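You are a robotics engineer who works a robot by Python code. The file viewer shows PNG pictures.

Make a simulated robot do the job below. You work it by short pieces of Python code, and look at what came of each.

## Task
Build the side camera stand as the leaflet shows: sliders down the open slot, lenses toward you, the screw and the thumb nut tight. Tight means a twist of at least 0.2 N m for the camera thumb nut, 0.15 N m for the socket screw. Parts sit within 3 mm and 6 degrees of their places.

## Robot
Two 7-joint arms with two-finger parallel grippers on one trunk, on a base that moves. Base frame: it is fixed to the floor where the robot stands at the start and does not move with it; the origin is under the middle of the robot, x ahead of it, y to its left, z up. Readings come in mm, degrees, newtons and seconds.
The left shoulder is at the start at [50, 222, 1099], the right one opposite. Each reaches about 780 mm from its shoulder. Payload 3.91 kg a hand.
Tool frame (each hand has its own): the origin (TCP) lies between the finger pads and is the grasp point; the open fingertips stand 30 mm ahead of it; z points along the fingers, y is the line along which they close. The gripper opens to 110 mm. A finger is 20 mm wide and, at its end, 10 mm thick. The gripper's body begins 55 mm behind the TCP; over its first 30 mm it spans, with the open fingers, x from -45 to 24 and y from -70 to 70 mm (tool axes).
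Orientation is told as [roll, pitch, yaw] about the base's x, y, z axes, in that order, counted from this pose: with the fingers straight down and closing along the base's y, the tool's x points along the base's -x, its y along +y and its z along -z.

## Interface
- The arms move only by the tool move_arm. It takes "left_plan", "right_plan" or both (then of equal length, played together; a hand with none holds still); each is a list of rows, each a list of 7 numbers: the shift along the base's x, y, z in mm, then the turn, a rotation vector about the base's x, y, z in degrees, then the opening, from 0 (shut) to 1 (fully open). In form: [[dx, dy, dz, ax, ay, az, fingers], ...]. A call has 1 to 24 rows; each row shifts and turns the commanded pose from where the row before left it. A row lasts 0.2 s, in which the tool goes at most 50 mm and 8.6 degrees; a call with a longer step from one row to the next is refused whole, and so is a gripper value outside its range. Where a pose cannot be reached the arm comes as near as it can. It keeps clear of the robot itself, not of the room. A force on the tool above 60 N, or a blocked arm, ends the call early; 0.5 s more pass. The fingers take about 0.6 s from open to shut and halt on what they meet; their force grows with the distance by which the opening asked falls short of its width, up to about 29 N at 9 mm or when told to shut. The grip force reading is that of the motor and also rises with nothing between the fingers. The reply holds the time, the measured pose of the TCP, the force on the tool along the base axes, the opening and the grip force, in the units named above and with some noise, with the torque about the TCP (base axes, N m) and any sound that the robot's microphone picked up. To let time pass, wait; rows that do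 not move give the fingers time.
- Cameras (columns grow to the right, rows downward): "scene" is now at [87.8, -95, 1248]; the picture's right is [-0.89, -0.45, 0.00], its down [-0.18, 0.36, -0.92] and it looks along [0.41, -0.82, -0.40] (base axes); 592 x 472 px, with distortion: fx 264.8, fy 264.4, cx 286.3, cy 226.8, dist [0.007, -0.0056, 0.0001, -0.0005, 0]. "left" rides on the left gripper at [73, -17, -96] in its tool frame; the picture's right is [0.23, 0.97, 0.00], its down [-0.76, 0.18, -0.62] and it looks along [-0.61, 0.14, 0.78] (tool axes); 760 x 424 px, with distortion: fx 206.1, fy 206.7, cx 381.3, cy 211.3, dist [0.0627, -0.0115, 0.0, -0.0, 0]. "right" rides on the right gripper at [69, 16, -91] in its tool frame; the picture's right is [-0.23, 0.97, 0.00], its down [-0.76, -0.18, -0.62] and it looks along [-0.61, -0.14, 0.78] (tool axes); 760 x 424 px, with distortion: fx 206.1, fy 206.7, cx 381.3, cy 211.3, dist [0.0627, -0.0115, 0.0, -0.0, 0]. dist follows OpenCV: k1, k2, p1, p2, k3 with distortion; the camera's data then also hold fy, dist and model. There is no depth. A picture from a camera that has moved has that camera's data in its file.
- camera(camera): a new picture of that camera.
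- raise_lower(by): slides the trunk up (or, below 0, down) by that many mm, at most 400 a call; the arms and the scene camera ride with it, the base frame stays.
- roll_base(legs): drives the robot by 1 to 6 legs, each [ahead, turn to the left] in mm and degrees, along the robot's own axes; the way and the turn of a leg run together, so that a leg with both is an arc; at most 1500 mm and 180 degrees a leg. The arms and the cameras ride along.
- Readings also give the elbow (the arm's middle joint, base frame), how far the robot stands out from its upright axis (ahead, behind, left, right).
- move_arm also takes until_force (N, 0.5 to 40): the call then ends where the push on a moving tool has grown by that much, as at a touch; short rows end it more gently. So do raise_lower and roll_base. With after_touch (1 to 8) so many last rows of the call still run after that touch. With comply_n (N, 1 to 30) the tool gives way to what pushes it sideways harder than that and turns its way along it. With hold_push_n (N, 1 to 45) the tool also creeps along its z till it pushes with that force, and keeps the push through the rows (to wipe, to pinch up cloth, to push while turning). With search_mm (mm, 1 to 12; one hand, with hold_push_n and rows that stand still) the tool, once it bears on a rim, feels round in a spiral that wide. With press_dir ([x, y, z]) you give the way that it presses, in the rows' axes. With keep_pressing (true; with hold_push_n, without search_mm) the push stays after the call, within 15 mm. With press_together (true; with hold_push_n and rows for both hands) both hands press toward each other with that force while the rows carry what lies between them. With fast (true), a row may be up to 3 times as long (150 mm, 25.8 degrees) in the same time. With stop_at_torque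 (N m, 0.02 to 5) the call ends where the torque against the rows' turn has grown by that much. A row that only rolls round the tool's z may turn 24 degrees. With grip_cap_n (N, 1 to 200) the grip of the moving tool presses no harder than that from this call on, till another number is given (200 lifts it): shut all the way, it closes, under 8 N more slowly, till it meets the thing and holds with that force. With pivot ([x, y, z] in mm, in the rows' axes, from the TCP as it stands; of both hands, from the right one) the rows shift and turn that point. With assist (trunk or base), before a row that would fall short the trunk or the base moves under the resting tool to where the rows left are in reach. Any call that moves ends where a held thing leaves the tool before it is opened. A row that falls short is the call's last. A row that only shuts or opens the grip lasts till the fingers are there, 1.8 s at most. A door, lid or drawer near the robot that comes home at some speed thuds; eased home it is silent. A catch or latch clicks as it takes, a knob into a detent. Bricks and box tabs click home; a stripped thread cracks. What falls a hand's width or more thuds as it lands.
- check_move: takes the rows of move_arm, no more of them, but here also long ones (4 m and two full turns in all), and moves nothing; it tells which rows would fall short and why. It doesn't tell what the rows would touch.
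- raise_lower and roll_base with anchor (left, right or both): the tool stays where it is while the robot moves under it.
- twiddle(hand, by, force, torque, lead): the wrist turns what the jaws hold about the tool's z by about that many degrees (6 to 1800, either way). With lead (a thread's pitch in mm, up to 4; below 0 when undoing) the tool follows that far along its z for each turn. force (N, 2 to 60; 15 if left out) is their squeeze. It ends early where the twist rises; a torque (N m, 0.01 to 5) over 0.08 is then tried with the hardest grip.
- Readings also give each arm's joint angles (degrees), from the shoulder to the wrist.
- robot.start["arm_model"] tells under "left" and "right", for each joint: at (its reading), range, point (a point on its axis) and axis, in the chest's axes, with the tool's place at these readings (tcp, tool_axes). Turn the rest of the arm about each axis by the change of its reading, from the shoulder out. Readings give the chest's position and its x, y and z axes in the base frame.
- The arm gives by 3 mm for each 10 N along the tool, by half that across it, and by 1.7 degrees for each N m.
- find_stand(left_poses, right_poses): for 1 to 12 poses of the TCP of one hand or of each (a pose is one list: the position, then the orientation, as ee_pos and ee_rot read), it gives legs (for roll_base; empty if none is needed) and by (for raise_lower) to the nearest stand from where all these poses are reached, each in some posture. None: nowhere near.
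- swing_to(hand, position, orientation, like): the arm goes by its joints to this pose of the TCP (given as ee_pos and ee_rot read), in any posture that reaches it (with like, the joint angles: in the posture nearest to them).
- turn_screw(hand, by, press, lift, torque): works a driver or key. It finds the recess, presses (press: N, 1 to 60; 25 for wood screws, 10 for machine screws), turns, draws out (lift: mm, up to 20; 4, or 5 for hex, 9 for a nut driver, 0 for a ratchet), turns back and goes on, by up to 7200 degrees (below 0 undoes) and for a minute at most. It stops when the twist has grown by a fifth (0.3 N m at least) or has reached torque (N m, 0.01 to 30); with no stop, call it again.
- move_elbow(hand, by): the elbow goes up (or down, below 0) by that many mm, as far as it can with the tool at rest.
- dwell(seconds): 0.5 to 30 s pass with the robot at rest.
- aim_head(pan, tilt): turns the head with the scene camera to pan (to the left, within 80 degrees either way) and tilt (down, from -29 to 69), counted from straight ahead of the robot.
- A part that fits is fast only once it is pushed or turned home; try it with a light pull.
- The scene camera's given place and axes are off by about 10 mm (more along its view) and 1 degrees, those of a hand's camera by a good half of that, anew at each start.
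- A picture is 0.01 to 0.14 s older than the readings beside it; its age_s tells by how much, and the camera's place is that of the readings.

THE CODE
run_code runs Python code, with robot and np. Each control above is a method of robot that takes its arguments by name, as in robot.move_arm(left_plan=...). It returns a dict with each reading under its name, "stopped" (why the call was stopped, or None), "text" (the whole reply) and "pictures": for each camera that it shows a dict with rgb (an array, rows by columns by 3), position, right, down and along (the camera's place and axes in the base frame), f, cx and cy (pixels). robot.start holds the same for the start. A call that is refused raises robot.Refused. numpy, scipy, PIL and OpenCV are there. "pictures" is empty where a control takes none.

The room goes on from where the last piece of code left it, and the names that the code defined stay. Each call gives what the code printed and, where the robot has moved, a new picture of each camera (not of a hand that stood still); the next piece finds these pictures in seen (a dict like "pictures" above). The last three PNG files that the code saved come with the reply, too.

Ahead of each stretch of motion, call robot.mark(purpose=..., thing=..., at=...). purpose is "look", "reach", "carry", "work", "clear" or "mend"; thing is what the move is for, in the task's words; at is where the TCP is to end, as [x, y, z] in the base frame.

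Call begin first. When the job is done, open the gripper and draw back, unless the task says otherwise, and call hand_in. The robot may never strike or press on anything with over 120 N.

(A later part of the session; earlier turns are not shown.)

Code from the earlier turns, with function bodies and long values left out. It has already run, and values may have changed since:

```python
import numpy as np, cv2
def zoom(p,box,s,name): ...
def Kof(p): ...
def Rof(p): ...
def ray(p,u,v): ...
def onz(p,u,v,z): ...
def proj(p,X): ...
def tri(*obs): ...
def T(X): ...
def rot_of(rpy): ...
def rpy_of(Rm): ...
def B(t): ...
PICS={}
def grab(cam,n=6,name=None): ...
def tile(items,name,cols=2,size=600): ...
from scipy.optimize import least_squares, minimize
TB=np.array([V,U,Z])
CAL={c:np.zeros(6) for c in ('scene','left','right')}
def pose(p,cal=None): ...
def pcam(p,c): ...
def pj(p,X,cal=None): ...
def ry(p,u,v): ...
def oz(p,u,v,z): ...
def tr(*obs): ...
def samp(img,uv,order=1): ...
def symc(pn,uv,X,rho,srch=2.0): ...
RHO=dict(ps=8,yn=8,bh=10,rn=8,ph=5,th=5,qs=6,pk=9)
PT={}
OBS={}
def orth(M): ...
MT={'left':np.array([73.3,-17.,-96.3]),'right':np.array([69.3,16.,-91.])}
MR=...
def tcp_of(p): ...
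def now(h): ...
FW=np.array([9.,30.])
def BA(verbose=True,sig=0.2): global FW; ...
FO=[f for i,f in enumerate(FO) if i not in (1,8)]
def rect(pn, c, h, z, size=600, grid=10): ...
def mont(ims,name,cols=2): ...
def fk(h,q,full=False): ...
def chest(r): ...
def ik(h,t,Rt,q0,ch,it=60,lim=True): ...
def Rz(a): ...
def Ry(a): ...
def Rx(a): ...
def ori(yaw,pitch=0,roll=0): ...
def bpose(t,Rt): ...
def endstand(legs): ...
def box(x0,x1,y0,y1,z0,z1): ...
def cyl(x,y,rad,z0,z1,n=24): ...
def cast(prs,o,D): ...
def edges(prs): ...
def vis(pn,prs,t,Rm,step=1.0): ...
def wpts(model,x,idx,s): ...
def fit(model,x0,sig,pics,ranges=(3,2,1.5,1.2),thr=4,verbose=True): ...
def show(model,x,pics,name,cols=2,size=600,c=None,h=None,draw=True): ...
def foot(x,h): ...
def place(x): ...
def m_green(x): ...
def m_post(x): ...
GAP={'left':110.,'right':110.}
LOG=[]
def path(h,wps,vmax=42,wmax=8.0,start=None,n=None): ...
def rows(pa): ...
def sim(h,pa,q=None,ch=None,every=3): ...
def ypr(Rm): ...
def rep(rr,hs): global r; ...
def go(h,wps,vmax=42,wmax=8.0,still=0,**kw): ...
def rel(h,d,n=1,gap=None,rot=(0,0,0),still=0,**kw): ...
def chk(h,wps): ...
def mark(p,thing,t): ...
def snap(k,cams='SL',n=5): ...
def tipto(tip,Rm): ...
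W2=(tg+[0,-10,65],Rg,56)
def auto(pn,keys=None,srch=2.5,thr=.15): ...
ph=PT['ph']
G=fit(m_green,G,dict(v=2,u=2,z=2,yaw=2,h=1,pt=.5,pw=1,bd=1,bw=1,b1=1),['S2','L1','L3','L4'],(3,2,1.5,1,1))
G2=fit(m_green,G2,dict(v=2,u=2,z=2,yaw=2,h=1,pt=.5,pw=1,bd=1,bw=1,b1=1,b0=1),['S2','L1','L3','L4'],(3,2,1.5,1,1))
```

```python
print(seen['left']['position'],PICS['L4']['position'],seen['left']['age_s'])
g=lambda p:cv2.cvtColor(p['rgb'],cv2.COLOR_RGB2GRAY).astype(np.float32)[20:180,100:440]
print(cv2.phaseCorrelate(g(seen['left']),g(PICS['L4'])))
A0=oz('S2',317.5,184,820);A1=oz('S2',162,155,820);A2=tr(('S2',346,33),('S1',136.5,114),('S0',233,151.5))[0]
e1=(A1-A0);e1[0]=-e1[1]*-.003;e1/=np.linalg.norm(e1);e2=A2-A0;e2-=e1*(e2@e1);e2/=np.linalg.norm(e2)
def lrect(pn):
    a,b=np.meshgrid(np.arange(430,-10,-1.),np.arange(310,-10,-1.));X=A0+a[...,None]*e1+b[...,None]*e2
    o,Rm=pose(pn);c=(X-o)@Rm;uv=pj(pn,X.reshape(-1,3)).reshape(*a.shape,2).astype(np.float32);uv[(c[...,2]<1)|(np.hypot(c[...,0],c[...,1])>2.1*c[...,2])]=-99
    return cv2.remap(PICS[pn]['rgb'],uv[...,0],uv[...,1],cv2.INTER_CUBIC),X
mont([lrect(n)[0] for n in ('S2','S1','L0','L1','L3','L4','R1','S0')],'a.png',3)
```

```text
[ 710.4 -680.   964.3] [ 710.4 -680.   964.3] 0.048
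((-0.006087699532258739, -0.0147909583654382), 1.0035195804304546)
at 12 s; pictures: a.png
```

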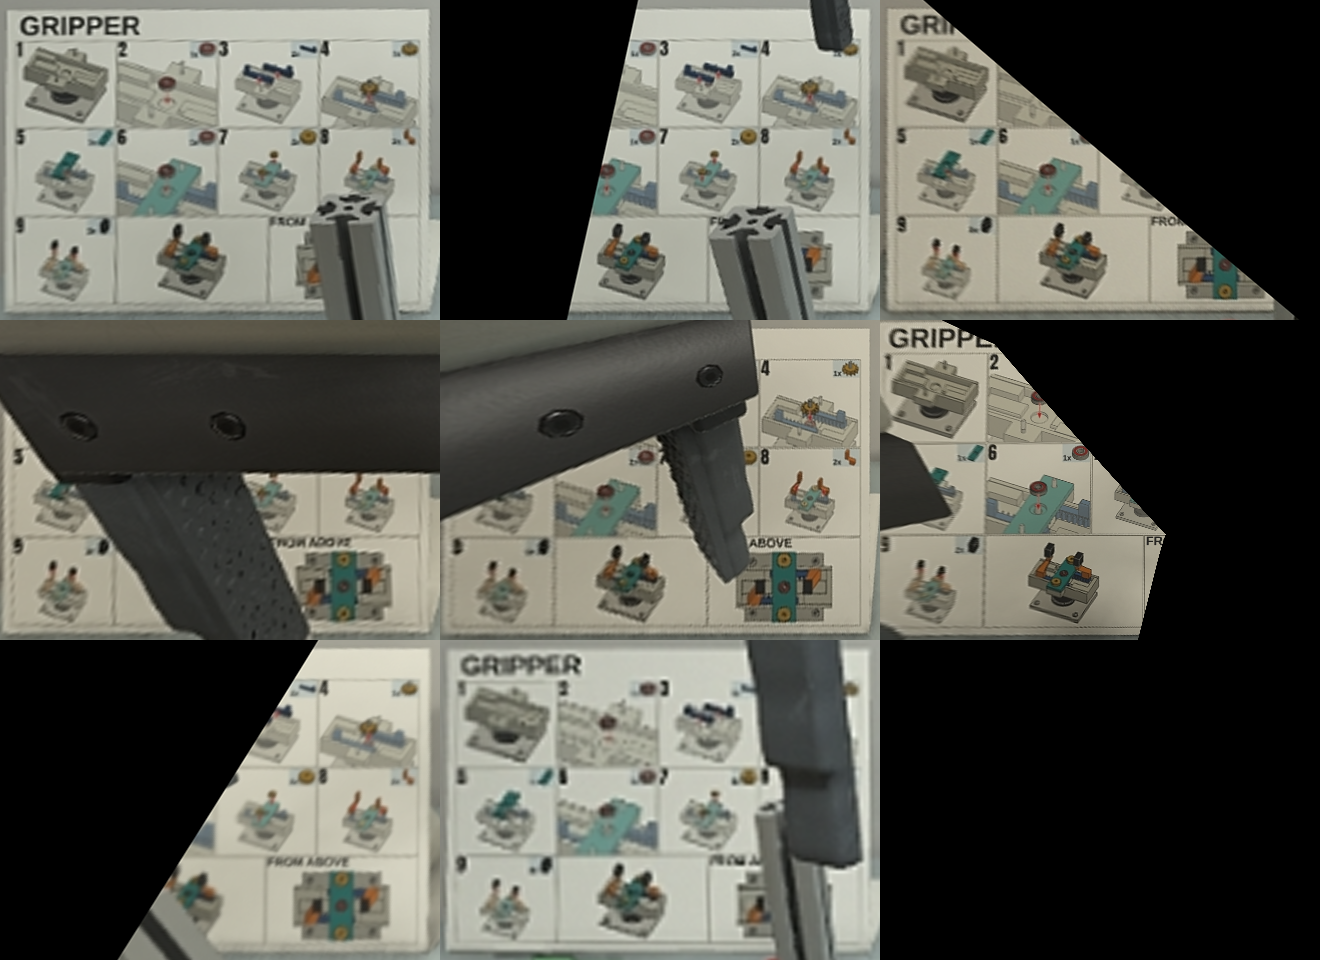

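```python
LP={'lf1':((65,88),'S2',['L0','L4','S0']),'lf3':((265,85),'S2',['S1','S0']),'lf4':((370,95),'S2',['S1','L3','R1']),'lf5':((65,178),'S2',['L0','S0']),
'lf6':((163,180),'S2',['L0','L3','L4','S0']),'lf7':((268,178),'S2',['S1','R1','S0']),'lf8':((368,178),'S1',['L3','R1']),'lf9':((62,270),'S2',['L0','L1','L3','L4','S0']),
'lfa':((190,265),'S2',['S1','L0','L3','L4','S0']),'lfb':((343,266),'L3',['L1','R1'])}
def subpk(m):
    y,x=np.unravel_index(m.argmax(),m.shape);f=lambda a,b,c:.5*(a-c)/(a-2*b+c)
    if not(0<x<m.shape[1]-1 and 0<y<m.shape[0]-1):return np.array([x,y]),0
    return np.array([x+f(*m[y,x-1:x+2]),y+f(*m[y-1:y+2,x])]),m.max()
for it in range(3):
    RI={n:cv2.GaussianBlur(lrect(n)[0].astype(np.float32),(0,0),1.2) for n in ('S2','S1','L0','L1','L3','L4','R1','S0')}
    X_=lambda c:A0+(430-c[0])*e1+(310-c[1])*e2
    for k,((x,y),ref,ot) in LP.items():
        tm=RI[ref][y-26:y+27,x-26:x+27];OBS[(k,ref)]=pj(ref,X_((x,y)))[0];PT[k]=X_((x,y))
        for n in ot:
            d,sc=subpk(cv2.matchTemplate(RI[n][y-38:y+39,x-38:x+39],tm,cv2.TM_CCOEFF_NORMED));OBS.pop((k,n),None)
            if sc>.8:OBS[(k,n)]=pj(n,X_(np.array([x,y])+d-12))[0]
    BA(it==2)
    Q=np.array([PT[k] for k in LP]);nn=np.linalg.svd(Q-Q.mean(0))[2][2];print('plane',(Q-Q.mean(0))@nn)
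    A0=A0-nn*((A0-Q.mean(0))@nn);e1-=nn*(e1@nn);e1/=np.linalg.norm(e1);e2-=nn*(e2@nn);e2-=e1*(e2@e1);e2/=np.linalg.norm(e2)
```

```text
plane [-1.02  1.79 -0.4   0.46 -1.19  0.11 -0.21  1.14 -0.76  0.08]
plane [-0.55  0.92 -0.2   0.67 -0.97  0.14 -0.24  0.35 -0.34  0.22]
scene [-0.62  5.05 18.02 -0.9  -0.1   0.14] sd [0.26 0.49 0.34 0.03 0.03 0.02]
left [ -5.4   -1.86 -11.53  -0.31   0.08  -0.23] sd [0.28 0.46 0.46 0.04 0.02 0.02]
right [  0.54   0.61 -18.8    0.06  -0.07   0.36] sd [0.3  0.48 0.47 0.05 0.03 0.02]
FW [ 9.32 29.29]
ps1 [777.83 295.77 836.66] [0.3  0.26 0.69]
ps2 [777.77 184.09 836.19] [0.47 0.26 0.77]
ps3 [879.96 183.76 836.06] [0.55 0.36 0.79]
yn1 [715.01 -62.39 833.57] [0.27 0.22 0.62]
yn2 [698.7   11.5  833.62] [0.26 0.21 0.63]
bh [ 740.47 -186.74  834.29] [0.3  0.3  0.63]
rn [939.93 298.89 834.02] [0.49 0.34 0.7 ]
ph [ 838.38  239.33 1017.63] [0.3  0.23 0.64]
th1 [956.35  21.51 826.3 ] [1.28 0.41 1.33]
th3 [ 956.33 -142.9   825.43] [1.05 0.62 1.14]
qs1 [ 725.06 -293.31  825.69] [0.47 0.49 0.9 ]
pk1 [ 756.6  -320.35  841.69] [0.36 0.45 0.74]
pk2 [ 756.66 -390.81  841.35] [0.57 0.74 1.02]
lf1 [1098.02  585.98 1016.53] [0.5  0.61 0.57]
lf3 [1100.83  386.34 1018.39] [4.09 1.98 1.38]
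lf4 [1094.55  280.53 1009.97] [0.89 0.46 0.69]
lf5 [1054.01  586.87  938.36] [1.86 1.11 0.87]
lf6 [1051.3   487.98  937.07] [0.43 0.49 0.52]
lf7 [1053.17  383.1   938.2 ] [1.01 0.73 0.78]
lf8 [1052.65  282.84  938.1 ] [0.76 0.46 0.77]
lf9 [1007.31  589.82  858.91] [0.39 0.54 0.63]
lfa [1009.11  461.48  863.5 ] [0.37 0.48 0.64]
lfb [1008.73  308.49  861.91] [0.7  0.56 0.95]
S1 17 rms 0.09 []
S2 17 rms 0.09 []
S0 11 rms 0.08 []
L0 8 rms 0.13 []
L1 11 rms 0.11 []
R1 12 rms 0.08 []
R0 6 rms 0.14 []
L3 9 rms 0.17 []
L4 4 rms 0.21 []
fingers [ 0.5   0.36 -1.98 -0.82 -1.48  0.36  0.33 -0.55  0.6   0.41 -1.38  0.24
 -1.14 -1.14 -1.07 -0.01 -1.24 -0.4  -0.11 -0.34]
plane [-0.62  0.94 -0.2   0.71 -0.95  0.15 -0.22  0.36 -0.35  0.18]
at 12 s; pictures: none, as the robot has not moved
```

```python
G=dict(G,v=891.5,u=483.5,z=821.5,bw=49,b0=0,b1=22,bd=30,h=40,pw=18,pt=8)
G=fit(m_green,G,dict(v=2,u=2,z=2,yaw=2,h=1,pt=.5,pw=1,bd=.3,bw=1,b1=1),['S2','L1','L3','L4'],(3,2,1.5,1,1))
show(m_green,G,['L3','L4','S2','L1'],'a.png',2,560)
```

```text
{'v': 892.16, 'u': 484.44, 'z': 821.4, 'yaw': 179.6, 'h': 39.25, 'pt': 7.97, 'pw': 18.33, 'bd': 31.35, 'bw': 48.68, 'b1': 21.96} n 1260 rms 0.30
L3 x0,y0,s 379 150 10.37; L4 x0,y0,s 337 90 5.0; S2 x0,y0,s 167 150 9.333; L1 x0,y0,s 488 167 9.333;
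at 12 s; pictures: a.png
```

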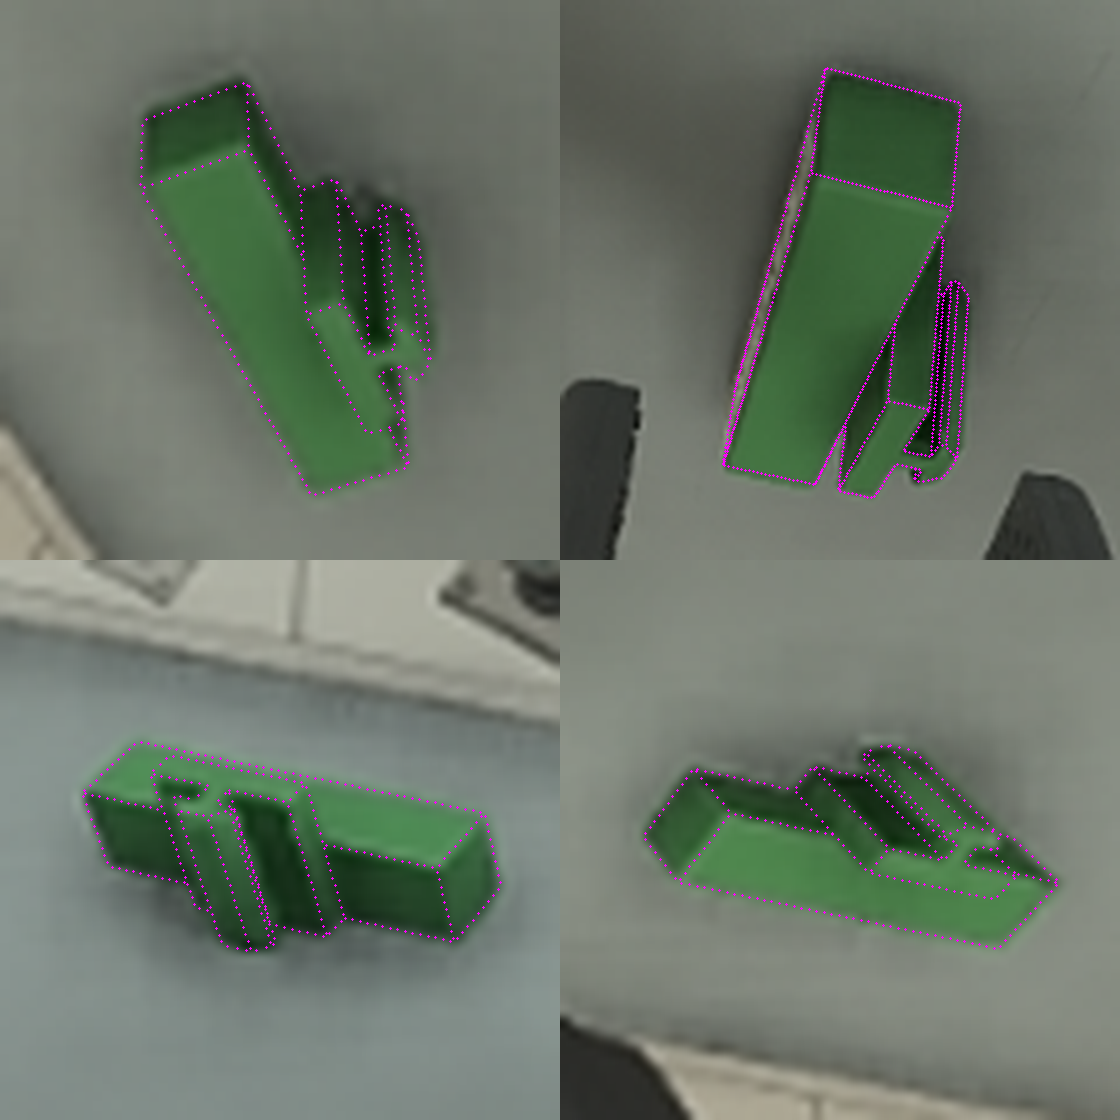

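```python
Rg=ori(89.6,-30);tg=tipto([911.3,453,829.3],Rg)
mark('reach','green slider',tg)
go('left',[(tg+[0,-1,20],Rg,50),(tg,Rg,46)],vmax=22)
snap(5,'L',3)
rel('left',[0,0,0],gap=0)
snap(6)
```

```text
{"left joints allow a turn about the tool's z of": [300.0, -40.0]}
left t=13.2 [910.45 437.36 854.87] [ 89.67 -30.47  -0.  ] F [ 0.35 -0.41 -0.1 ] M [-0.04 -0.01 -0.01] gap 46.7 0.1 q [  98.   31. -123.   69.   82.  -84.  128.] el [ 673.  462. 1128.] chest z 1097.5
{'left_mean force': [-0.31, -0.23, -0.33], 'right_mean force': [0.12, -0.03, 0.04], "left joints allow a turn about the tool's z of": [300.0, -40.0]}
left t=14.1 [910.   437.21 854.81] [ 89.67 -30.5   -0.05] F [-0.4  -0.13 -0.5 ] M [ 0.   -0.01 -0.03] gap 22.3 28.7 q [  98.   31. -123.   69.   82.  -85.  128.] el [ 675.  465. 1124.] chest z 1097.6
at 14 s; pictures: scene, left
```

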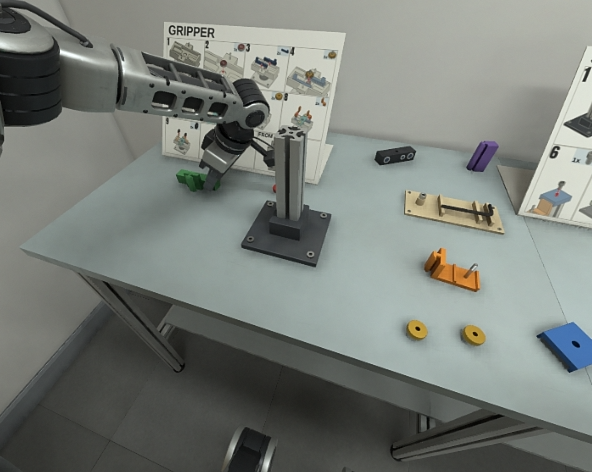

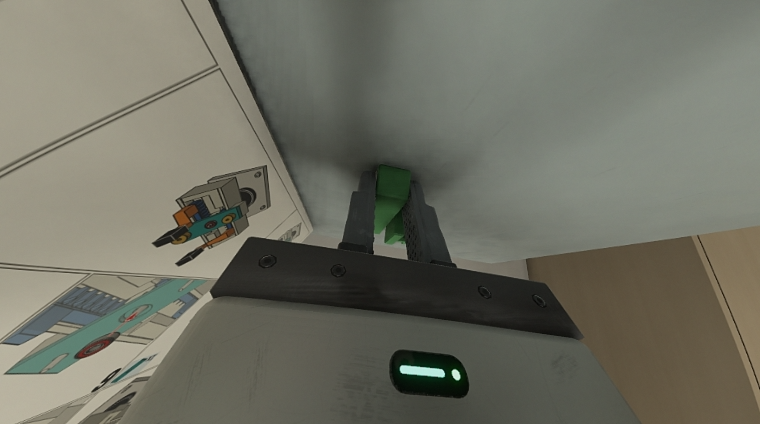

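```python
G5=fit(m_green,G,dict(v=2,u=2,z=2,yaw=1),['S2','L5'],(3,2,1.5,1,1))
G6=fit(m_green,dict(G5,v=G5['v']-1),dict(v=2,u=2,z=1,yaw=1),['S6','L6'],(3,2,1.5,1,1))
def want(x,ref,t,Rm):
    t0,Ra=tcp_of(ref);p0,Rb=place({k:v for k,v in x.items() if k!='pic'});D=Rm@Rb.T
    return np.array(t,float)+D@(t0-p0),D@Ra
ph=PT['ph'];slot=ph+[-20.75,0,0]
tp,Rp=want(G6,'L6',slot+[0,0,12],Rz(0));print(tp,ypr(Rp))
mark('carry','green slider',tp-[0,0,165])
t0,_=now('left')
go('left',[(t0+[0,5,60],Rg),([800,410,1040],ori(10,-30)),(tp+[-3,35,18],ori(-70,-30)),(tp,Rp)])
snap(7)
G7=dict(G6,ref='L6');show(m_green,G7,['L7','S7'],'a.png',2,700)
```

```text
{'v': 891.22, 'u': 483.36, 'z': 822.54, 'yaw': 179.56} n 779 rms 0.30
{'v': 891.19, 'u': 483.65, 'z': 822.6, 'yaw': 179.12} n 366 rms 0.26
[ 798.11  285.47 1061.84] [-89.45 -30.5   -0.05]
{"left joints allow a turn about the tool's z of": [130.0, -240.0]}
left t=20.4 [ 797.71  283.78 1062.03] [-89.01 -30.07   0.14] F [ 0.29  1.43 -1.1 ] M [0.05 0.02 0.04] gap 22.3 29.1 q [ 118.   56. -102.  100.  128.  -77.  -47.] el [ 576.  562. 1181.] chest z 1098.6
L7 x0,y0,s 340 150 6.604; S7 x0,y0,s 246 78 7.955;
at 20 s; pictures: scene, left, a.png
```

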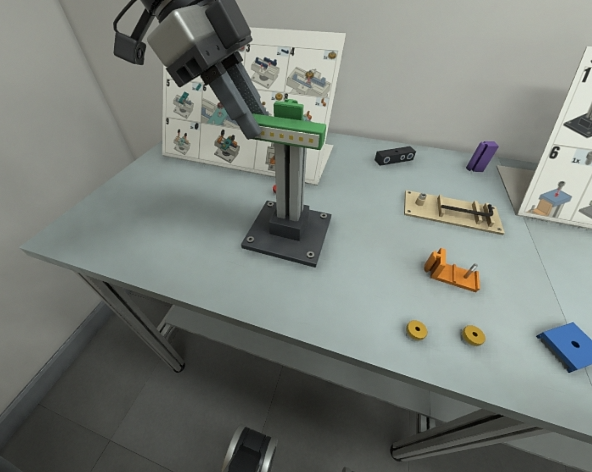

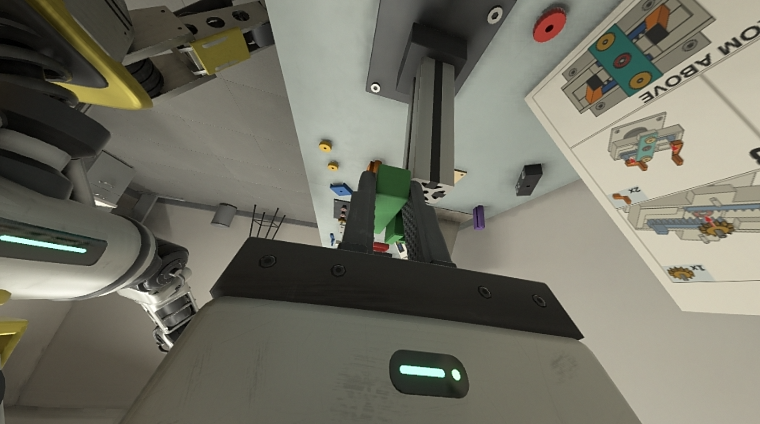

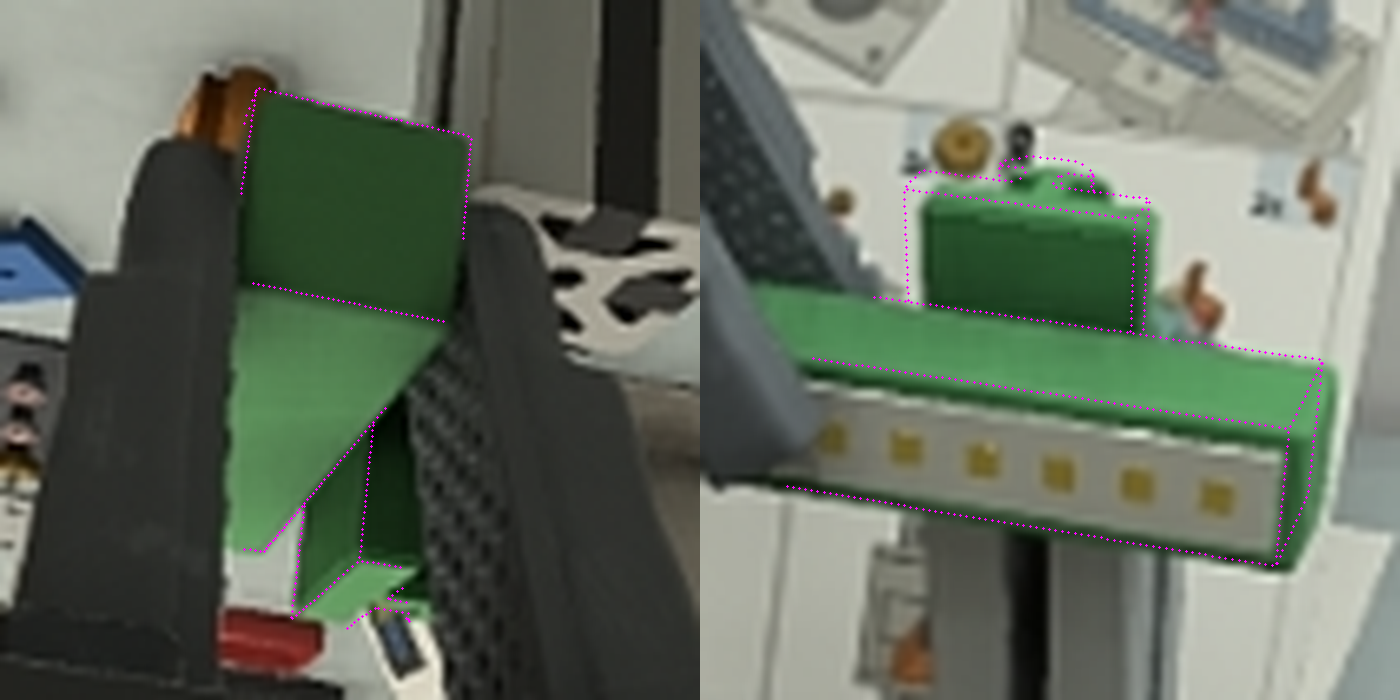

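```python
def leaf(pn,keys):
    ri=cv2.GaussianBlur(lrect(pn)[0].astype(np.float32),(0,0),1.2);nn=np.cross(e1,e2)
    for k in keys:
        ref=LP[k][1];o,d=ry(ref,*OBS[(k,ref)]);X=o+d*((A0-o)@nn)/(d@nn);c=np.array([430-(X-A0)@e1,310-(X-A0)@e2])
        tm=cv2.getRectSubPix(cv2.GaussianBlur(lrect(ref)[0].astype(np.float32),(0,0),1.2),(53,53),tuple(c))
        d,sc=subpk(cv2.matchTemplate(cv2.getRectSubPix(ri,(77,77),tuple(c)),tm,cv2.TM_CCOEFF_NORMED));print(k,(d-12).round(1),round(sc,2),end=' | ')
        if sc>.8:OBS[(k,pn)]=pj(pn,X_(c+d-12))[0]
    print()
PT['ps4']=PT['ps1']+PT['ps3']-PT['ps2']
auto('L7',['ps2','ps4','rn','yn1','yn2','bh','ph'],3);leaf('L7',['lfb','lf8','lf4']);leaf('L5',['lfa','lf6','lf9'])
auto('S7',['ps1','ps2','yn1','yn2','bh','th1','th3']);leaf('S7',['lf9','lfa','lf4'])
BA()
print([ (h,np.mean([a[1] for a in LOG if a[0]==h],0)+MT[h],len(LOG)//2) for h in ('left','right')])
```

```text
ps2 [0.5 0.4] 0.05 | ps4 [0.8 0.2] 0.08 | rn [1.  0.4] 0.0 | yn1 [0.3 0.3] 0.04 | yn2 [0.4 0.3] 0.02 | bh [0.3 0. ] 0.01 | 
lfb [-1.1 -0.7] 0.99 | lf8 [-0.8 -0.4] 0.99 | lf4 [9.1 1.5] 0.64 | 
lfa [-3.5 -0.2] 0.98 | lf6 [-4.6 -2.1] 0.99 | lf9 [-5.2 -0.4] 0.18 | 
ps1 [-0.1 -0.2] 0.04 | ps2 [-0.  -0.1] 0.05 | yn1 [-0.  -0.1] 0.0 | yn2 [-0.1 -0.1] 0.01 | bh [ 0.1 -0. ] 0.0 | th1 [-0.  0.] 0.01 | th3 [-0.1  1.9] 0.04 | 
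lf9 [-0.2 -0.1] 1.0 | lfa [-0.2 -0.1] 1.0 | lf4 [-0.1 -0.1] 1.0 | 
scene [-0.35  4.89 17.95 -0.89 -0.09  0.16] sd [0.26 0.43 0.27 0.03 0.02 0.02]
left [ -6.06  -1.95 -11.71  -0.34   0.08  -0.2 ] sd [0.18 0.4  0.3  0.03 0.02 0.02]
right [  0.41   0.7  -18.82   0.06  -0.11   0.4 ] sd [0.3  0.44 0.37 0.05 0.02 0.02]
FW [ 9.31 29.15]
ps1 [778.26 295.59 836.69] [0.21 0.19 0.52]
ps2 [778.01 183.79 836.33] [0.22 0.18 0.47]
ps3 [880.45 183.43 835.91] [0.48 0.32 0.64]
ps4 [880.48 295.33 836.58] [0.33 0.26 0.67]
yn1 [715.14 -62.73 833.74] [0.19 0.18 0.46]
yn2 [698.91  11.16 833.76] [0.18 0.17 0.46]
bh [ 740.55 -187.16  834.37] [0.22 0.26 0.47]
rn [940.73 298.65 833.9 ] [0.25 0.17 0.45]
ph [ 838.87  239.06 1017.62] [0.23 0.19 0.54]
th1 [956.72  21.05 826.23] [1.2  0.37 1.16]
th3 [ 957.07 -143.91  824.52] [0.93 0.57 1.01]
qs1 [ 724.95 -293.68  825.79] [0.44 0.47 0.8 ]
pk1 [ 756.63 -320.9   841.58] [0.28 0.42 0.59]
pk2 [ 756.47 -391.14  841.51] [0.54 0.74 0.95]
lf1 [1098.6   585.61 1016.63] [0.46 0.57 0.47]
lf3 [1100.37  385.54 1018.82] [4.08 1.95 1.31]
lf4 [1095.73  280.44 1009.77] [0.78 0.4  0.53]
lf5 [1054.19  586.27  938.67] [1.84 1.08 0.8 ]
lf6 [1051.2   487.45  937.39] [0.42 0.33 0.44]
lf7 [1054.37  383.13  937.93] [0.88 0.64 0.62]
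lf8 [1054.31  283.13  937.56] [0.33 0.18 0.45]
lf9 [1007.88  589.52  859.09] [0.35 0.45 0.53]
lfa [1008.12  460.34  864.5 ] [0.39 0.4  0.45]
lfb [1010.    308.75  861.21] [0.3  0.18 0.47]
S1 17 rms 0.13 []
S2 18 rms 0.10 []
S0 11 rms 0.10 []
L0 8 rms 0.17 []
L1 11 rms 0.10 []
R1 12 rms 0.08 []
R0 6 rms 0.14 []
L3 9 rms 0.26 []
L4 4 rms 0.58 [('lfa', [1.5, -0.0])]
L7 8 rms 0.07 []
L5 2 rms 0.89 [('lf6', [-1.7, -0.2])]
S7 10 rms 0.39 [('th3', [0.1, -1.7])]
fingers [ 1.45  0.56 -1.16 -0.74 -0.7   0.41  0.6  -0.5   0.88  0.45 -1.02  0.13
 -0.78 -1.23 -1.46  0.06 -1.65 -0.33 -0.57 -0.23]
[('left', array([ 0.62, -0.76, -0.25]), 5), ('right', array([-1.28,  0.04,  1.32]), 5)]
at 20 s; pictures: none, as the robot has not moved
```

```python
OBS.pop(('th3','S7'))
DP={}
def _nm(p): return p if isinstance(p,str) else p.get('name')
for n in PICS:PICS[n]['name']=n
_grab=grab
def grab(cam,n=6,name=None):
    p=_grab(cam,n,name);p['name']=name;DP.pop(name,None);return p
def rv(a): return cv2.Rodrigues(np.radians(np.array(a,float)))[0]
def tcp_raw(p):
    if isinstance(p,str):p=PICS[p]
    if 'raw' not in p:
        h=p['cam']
        if h=='scene':p['raw']=(TB@p['position'],TB@Rof(p))
        else:Rt=orth(TB@Rof(p)@MR[h].T);p['raw']=(TB@p['position']-Rt@MT[h],Rt)
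    return p['raw']
def tcp_of(p):
    t,Rt=tcp_raw(p);d=DP.get(_nm(p))
    return (t,Rt) if d is None else (t+d[:3],rv(d[3:])@Rt)
def pose(p,cal=None):
    if isinstance(p,str):p=PICS[p]
    c=(cal or CAL)[p['cam']];Rm=TB@Rof(p);o=TB@p['position']+Rm@c[:3];Rm=Rm@rv(c[3:]);d=DP.get(p.get('name'))
    if d is None:return o,Rm
    t=tcp_raw(p)[0];D=rv(d[3:]);return t+d[:3]+D@(o-t),D@Rm
SD={'scene':np.array([.5,.5,.5,.08,.08,.08]),'left':np.array([1.2,1.2,1.2,.2,.2,.2])};SD['right']=SD['left']
def BA(verbose=True,sig=0.15):
    global FW
    keys=[k for k in PT if sum(1 for a in OBS if a[0]==k)>=2];cams=list(CAL);bypic={}
    for (k,n),c in OBS.items():
        if k in keys: bypic.setdefault(n,[]).append((keys.index(k),c,k))
    ns=list(bypic);m=20+3*len(keys)
    def res(x):
        cal={c:x[6*i:6*i+6] for i,c in enumerate(cams)};fw=x[18:20];X=x[20:m].reshape(-1,3);out=[]
        for i,n in enumerate(ns):DP[n]=x[m+6*i:m+6*i+6].copy()
        for n,l in bypic.items():out.append(((pj(n,X[[a[0] for a in l]],cal)-np.array([a[1] for a in l]))/sig).ravel())
        for n,hn,sx,y,uv in FO:
            t,Rt=tcp_of(hn);out.append((pj(n,t+Rt@[sx*fw[0],y,fw[1]],cal)[0]-uv)/0.4)
        for c in cams:out.append(cal[c]/np.array([6,6,20,.8,.8,.8]))
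        for n in ns:out.append(DP[n]/SD[PICS[n]['cam']])
        out.append([(fw[0]-9.5)/1,(fw[1]-30)/.2])
        return np.concatenate(out)
    x0=np.r_[np.concatenate([CAL[c] for c in cams]),FW,np.concatenate([PT[k] for k in keys]),np.concatenate([DP.get(n,np.zeros(6)) for n in ns])]
    s=least_squares(res,x0,loss='soft_l1',f_scale=2,x_scale='jac',max_nfev=25);x=s.x;res(x)
    for i,c in enumerate(cams):CAL[c]=x[6*i:6*i+6]
    FW=x[18:20]
    for i,k in enumerate(keys):PT[k]=x[20+3*i:23+3*i]
    if verbose:
        print(CAL,FW,{k:PT[k] for k in ('ph','ps1','ps2','rn','bh') if k in PT});j=0
        for n,l in bypic.items():
            e=s.fun[j:j+2*len(l)].reshape(-1,2)*sig;j+=2*len(l)
            print(n,len(l),'rms %.2f'%np.sqrt((e**2).mean()),DP[n],[(a[2],ee.round(1).tolist()) for a,ee in zip(l,e) if np.hypot(*ee)>.6])
        print('fingers',s.fun[j:j+2*len(FO)]*.4)
BA()
ph=PT['ph'];PO=dict(v=ph[0],u=ph[1],z=ph[2],yaw=-.15,w=20,s=4.05,lip=4.1,cw=10,core=8,H=150)
G7=fit(m_green,dict(G6,v=817.3,u=237,z=1029,yaw=0.4,rx=0,ry=0),dict(v=3,u=3,z=2,yaw=.5,rx=1,ry=.5),['S7','L7'],(3,2,1.5,1,1))
show(m_green,G7,['L7','S7'],'a.png',2,700)
show(m_post,PO,['L7','S7'],'b.png',2,700,c=ph-[0,0,20],h=40)
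```

```text
{'scene': array([-0.47,  6.22, 19.39, -0.83, -0.2 ,  0.08]), 'left': array([ -5.88,  -2.21, -10.05,  -0.32,   0.14,  -0.28]), 'right': array([  0.24,  -0.33, -16.65,   0.  ,  -0.02,   0.23])} [ 9.19 29.95] {'ph': array([ 838.83,  240.23, 1016.35]), 'ps1': array([778.  , 296.27, 835.85]), 'ps2': array([777.85, 184.54, 835.72]), 'rn': array([939.92, 299.74, 833.69]), 'bh': array([ 741.25, -185.46,  833.69])}
S1 17 rms 0.06 [0.2  0.31 0.29 0.02 0.02 0.01] []
S2 18 rms 0.03 [-0.09 -0.2  -0.03  0.   -0.03  0.01] []
S0 11 rms 0.03 [ 0.11  0.07 -0.16  0.02  0.03 -0.03] []
L0 8 rms 0.04 [ 0.2  -0.25  0.02 -0.1  -0.03 -0.  ] []
L1 11 rms 0.09 [-0.91  0.18 -0.28  0.06 -0.09  0.06] []
R1 12 rms 0.05 [ 0.43  1.42 -0.16  0.14 -0.   -0.06] []
R0 6 rms 0.04 [-0.5   0.25  1.17  0.   -0.02 -0.03] []
L3 9 rms 0.04 [-0.55  0.25  0.25  0.01 -0.    0.1 ] []
L4 4 rms 0.02 [-0.36 -1.71 -0.04 -0.02  0.07  0.05] []
L7 8 rms 0.04 [-0.56  1.51 -0.07  0.07 -0.    0.  ] []
L5 2 rms 0.01 [ 0.98 -1.14 -0.94  0.01  0.04 -0.07] []
S7 9 rms 0.03 [ 0.01 -0.27 -0.08 -0.01 -0.02  0.01] []
fingers [ 0.54 -0.02 -1.16 -0.83 -0.65  0.19 -0.11 -0.34  0.12  0.55 -0.11  0.5
 -0.03 -0.95 -0.35  0.09 -0.53 -0.32 -0.07 -0.38]
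{'v': 817.91, 'u': 235.89, 'z': 1027.54, 'yaw': 1.05, 'rx': 0.82, 'ry': -0.77} n 508 rms 0.28
L7 x0,y0,s 341 152 6.731; S7 x0,y0,s 241 75 7.292; 
L7 x0,y0,s 387 135 9.211; S7 x0,y0,s 264 119 13.462;
at 20 s; pictures: a.png, b.png
```

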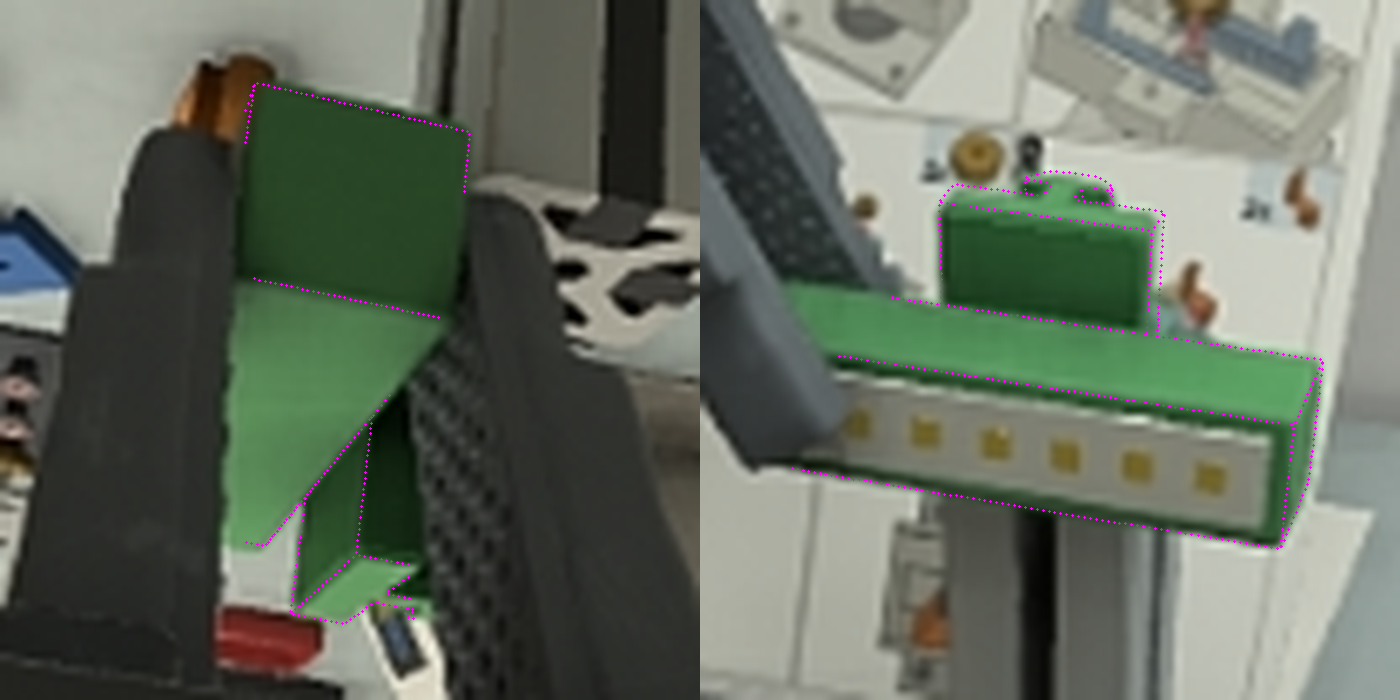

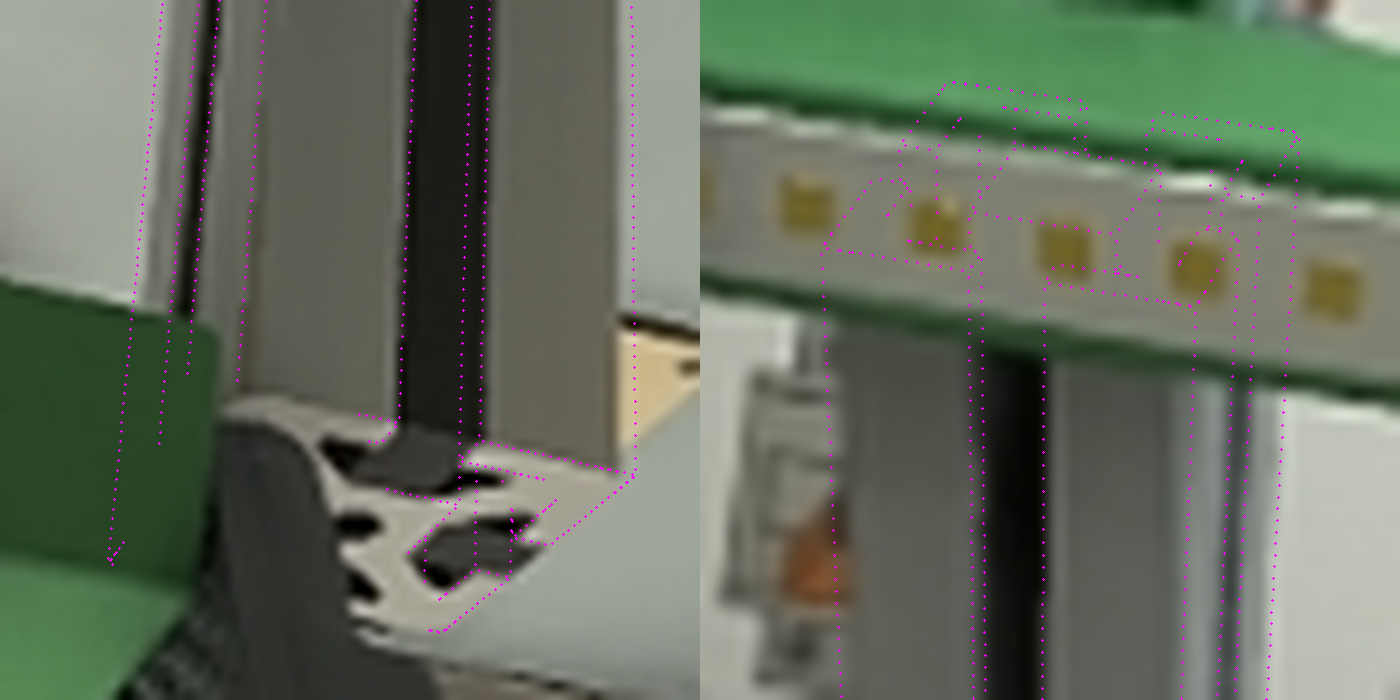

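```python
def loc(pn,keys,lf=(),srch=3):
    auto(pn,keys,srch)
    if lf:leaf(pn,lf)
    ks=[k for k in PT if (k,pn) in OBS]
    if not ks:return
    X=np.array([PT[k] for k in ks]);uv=np.array([OBS[(k,pn)] for k in ks])
    def res(d):DP[pn]=d.copy();return np.r_[(pj(pn,X)-uv).ravel()/.15,d/SD[PICS[pn]['cam']]]
    s=least_squares(res,np.zeros(6),loss='soft_l1',f_scale=2);res(s.x);print(pn,'DP',s.x,'res',(s.fun[:-6]*.15).round(1))
def tgt(x,ref,t,Rm):
    # raw TCP pose that puts part x (as fitted in picture ref) at t,Rm
    a,Ra=want(x,ref,t,Rm);t1,R1_=tcp_of(ref);t0,R0_=tcp_raw(ref);return a+t0-t1,Ra@R1_.T@R0_
slot=ph+[-20.75,0.05,0]
tp,Rp=tgt(dict(G7,yaw=.8,rx=.6,ry=-.3,v=817.8),'L7',slot+[0,0,3],Rz(-.15));print(tp,ypr(Rp))
go('left',[(tp,Rp)],vmax=6)
snap(8);loc('L8',['ps2','ps4','rn','yn1','yn2','bh'],['lfb','lf8']);loc('S8',['ps1','ps2','yn1','yn2','bh','th1'],['lf9','lfa','lf4'])
G8=fit(m_green,dict(G7,v=slot[0],u=slot[1],z=slot[2]+3,yaw=0,rx=0,ry=0),dict(v=3,u=3,z=2,yaw=.3,rx=.3,ry=.2),['S8','L8'],(2,1.5,1,1))
show(m_green,G8,['L8','S8'],'a.png',2,600)
```

```text
[ 798.99  288.86 1053.42] [-89.79 -30.67  -0.21]
{"left joints allow a turn about the tool's z of": [130.0, -240.0]}
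left t=21.4 [ 798.65  289.2  1055.14] [-89.82 -30.6   -0.33] F [-0.59 -0.71  0.3 ] M [ 0.04  0.01 -0.01] gap 22.3 29.1 q [ 116.   57. -102.   99.  129.  -77.  -49.] el [ 575.  561. 1175.] chest z 1098.6
ps2 [-0.4  2. ] 0.04 | yn1 [-0.2  0.9] 0.05 | yn2 [-0.1  1.1] 0.03 | 
lfb [ 2.1 -0.5] 0.98 | lf8 [ 2.3 -0.8] 0.99 | 
L8 DP [ 0.01  2.18 -0.9   0.07  0.01  0.03] res [-0.  -0.   0.  -0.  -0.  -0.   0.1 -0.  -0.   0. ]
ps1 [-0.2 -0. ] 0.05 | ps2 [-0.2 -0. ] 0.05 | yn1 [-0.2  0. ] 0.0 | yn2 [-0.3  0. ] 0.01 | bh [-0.1  0.1] 0.0 | th1 [-0.1  0.1] 0.0 | 
lf9 [-0.1  0.2] 1.0 | lfa [-0.3  0.2] 1.0 | lf4 [-0.2  0.2] 1.0 | 
S8 DP [-0.01 -0.33 -0.1   0.   -0.02  0.01] res [ 0.   0.   0.   0.   0.   0.   0.   0.  -0.  -0.  -0.  -0.   0.1 -0.
 -0.   0.   0.  -0. ]
{'v': 818.09, 'u': 241.62, 'z': 1020.01, 'yaw': 0.26, 'rx': 0.36, 'ry': -0.16} n 502 rms 0.30
L8 x0,y0,s 341 151 5.769; S8 x0,y0,s 239 82 6.522;
at 21 s; pictures: scene, left, a.png
```

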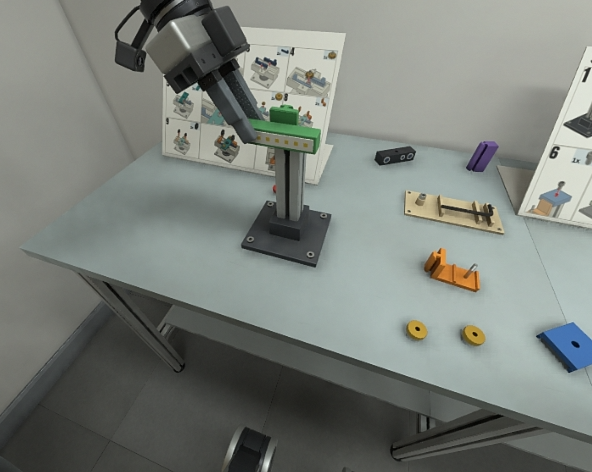

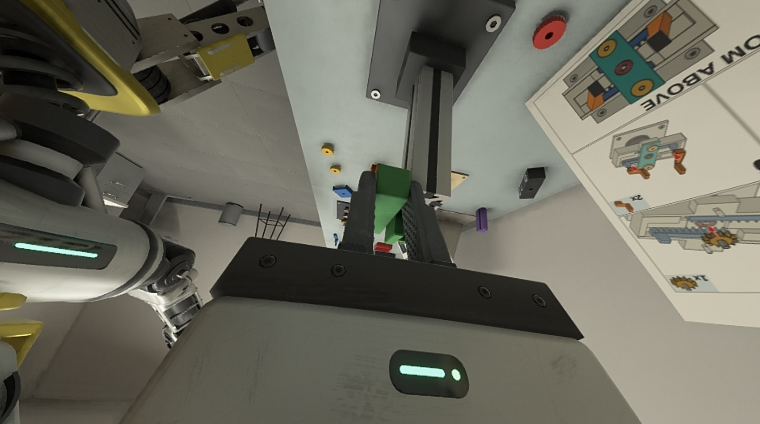

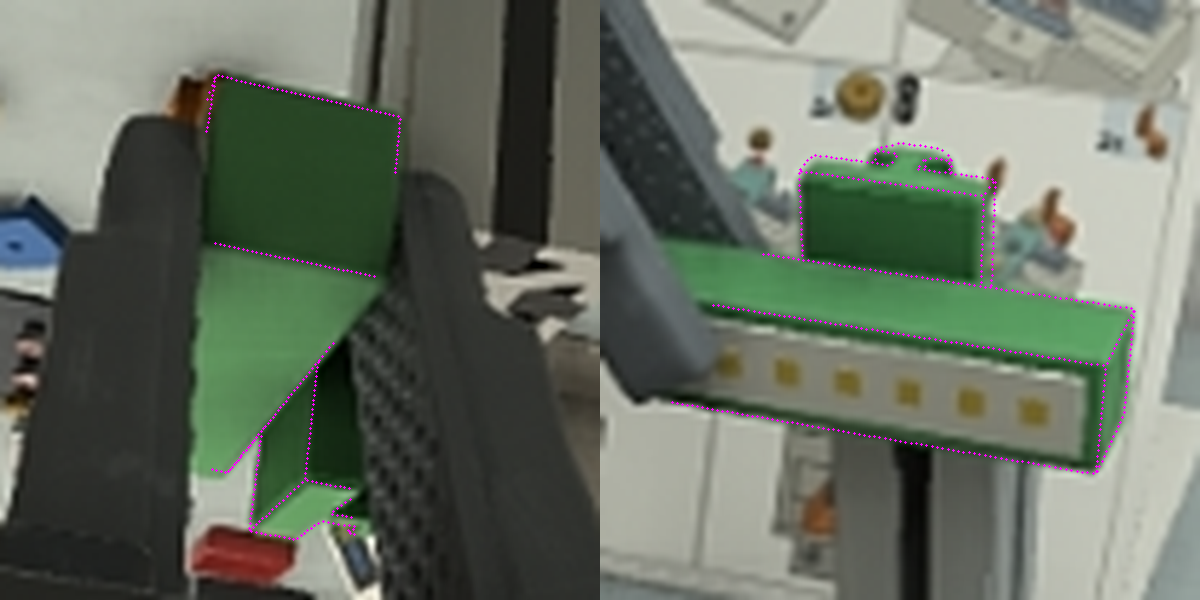

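```python
def steps(h,ds,**kw):
    g=GAP[h]/110;rw=[list(map(float,np.r_[TB.T@np.array(d,float),0,0,0,g])) for d in ds]
    return rep(robot.move_arm(**{h+'_plan':rw},**kw),[h])
steps('left',[[0,-1.4,-1]]+[[0,0,-1.5]]*4+[[0,0,-3]]*5,until_force=3)
snap(9)
```

```text
STOPPED stopped in row 8 (left hand): the force on the tool changed by as much as was asked; the commanded pose now lies on the row's line, as far along as the tool got
{"left joints allow a turn about the tool's z of": [130.0, -240.0], 'stopped in row 8 (left hand)': "the force on the tool changed by as much as was asked; the commanded pose now lies on the row's line, as far along as the tool got"}
left t=23.5 [ 798.11  286.77 1044.6 ] [-89.78 -30.63  -0.35] F [0.49 0.08 0.2 ] M [ 0.09 -0.    0.04] gap 22.3 29.0 q [ 115.   57. -102.  100.  128.  -76.  -49.] el [ 576.  563. 1170.] chest z 1098.5
at 23 s; pictures: scene, left
```

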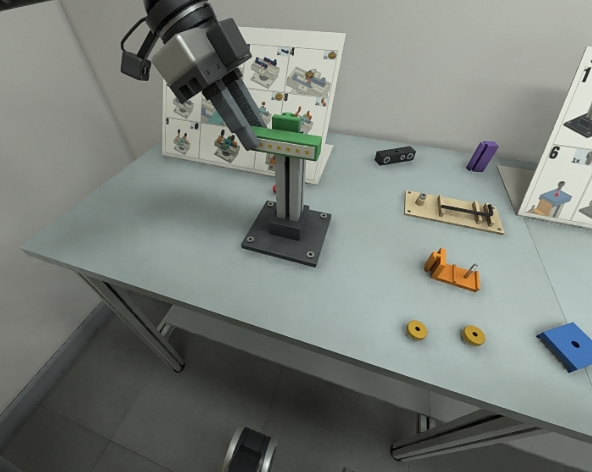

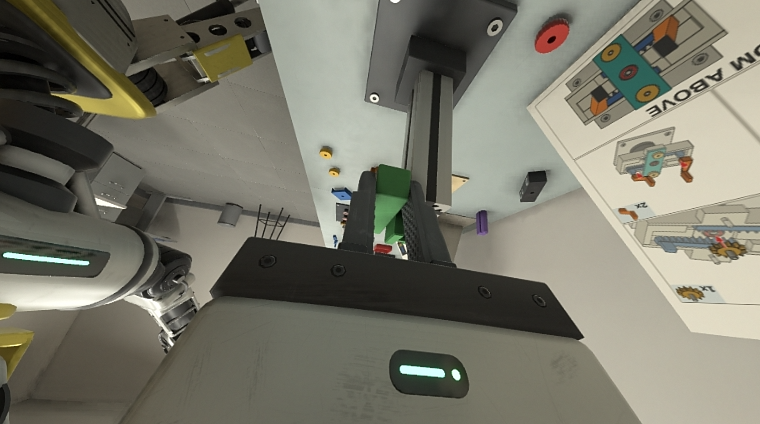

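```python
DP['L9']=DP['L8'];loc('L9',['ps2','ps4','rn','yn1','yn2','bh'],['lfb','lf8']);DP['S9']=DP['S8']
G9=fit(m_green,dict(G8,v=817.6,u=239.5,z=1012,rx=-3),dict(v=3,u=3,z=3,yaw=.5,rx=4,ry=1),['S9','L9'],(3,2,1.5,1,1))
show(m_green,G9,['L9','S9'],'a.png',2,600)
tile([(PICS['L8'],(405,200),55),(PICS['L9'],(405,200),55),(PICS['S8'],(285,135),45),(PICS['S9'],(285,135),45)],'b.png',2,600)
```

```text
ps2 [-0.9 -0.3] 0.04 | ps4 [-1.5 -0.4] 0.08 | rn [-1.7 -0.3] 0.0 | yn1 [-0.6 -0.2] 0.04 | yn2 [-0.7 -0.1] 0.03 | bh [-0.5  0. ] 0.02 | 
lfb [0.2 1.7] 0.99 | lf8 [0.4 1.4] 0.99 | 
L9 DP [ 1.09  2.37 -0.22  0.13 -0.04  0.08] res [ 0.  -0.1 -0.   0.1 -0.   0.1  0.  -0.  -0.  -0.1  0.  -0.   0.1 -0.1
 -0.1  0.1]
{'v': 819.22, 'u': 239.04, 'z': 1010.32, 'yaw': -0.05, 'rx': -0.06, 'ry': -0.99} n 459 rms 0.30
L9 x0,y0,s 340 150 5.66; S9 x0,y0,s 242 91 6.667;
at 23 s; pictures: a.png, b.png
```

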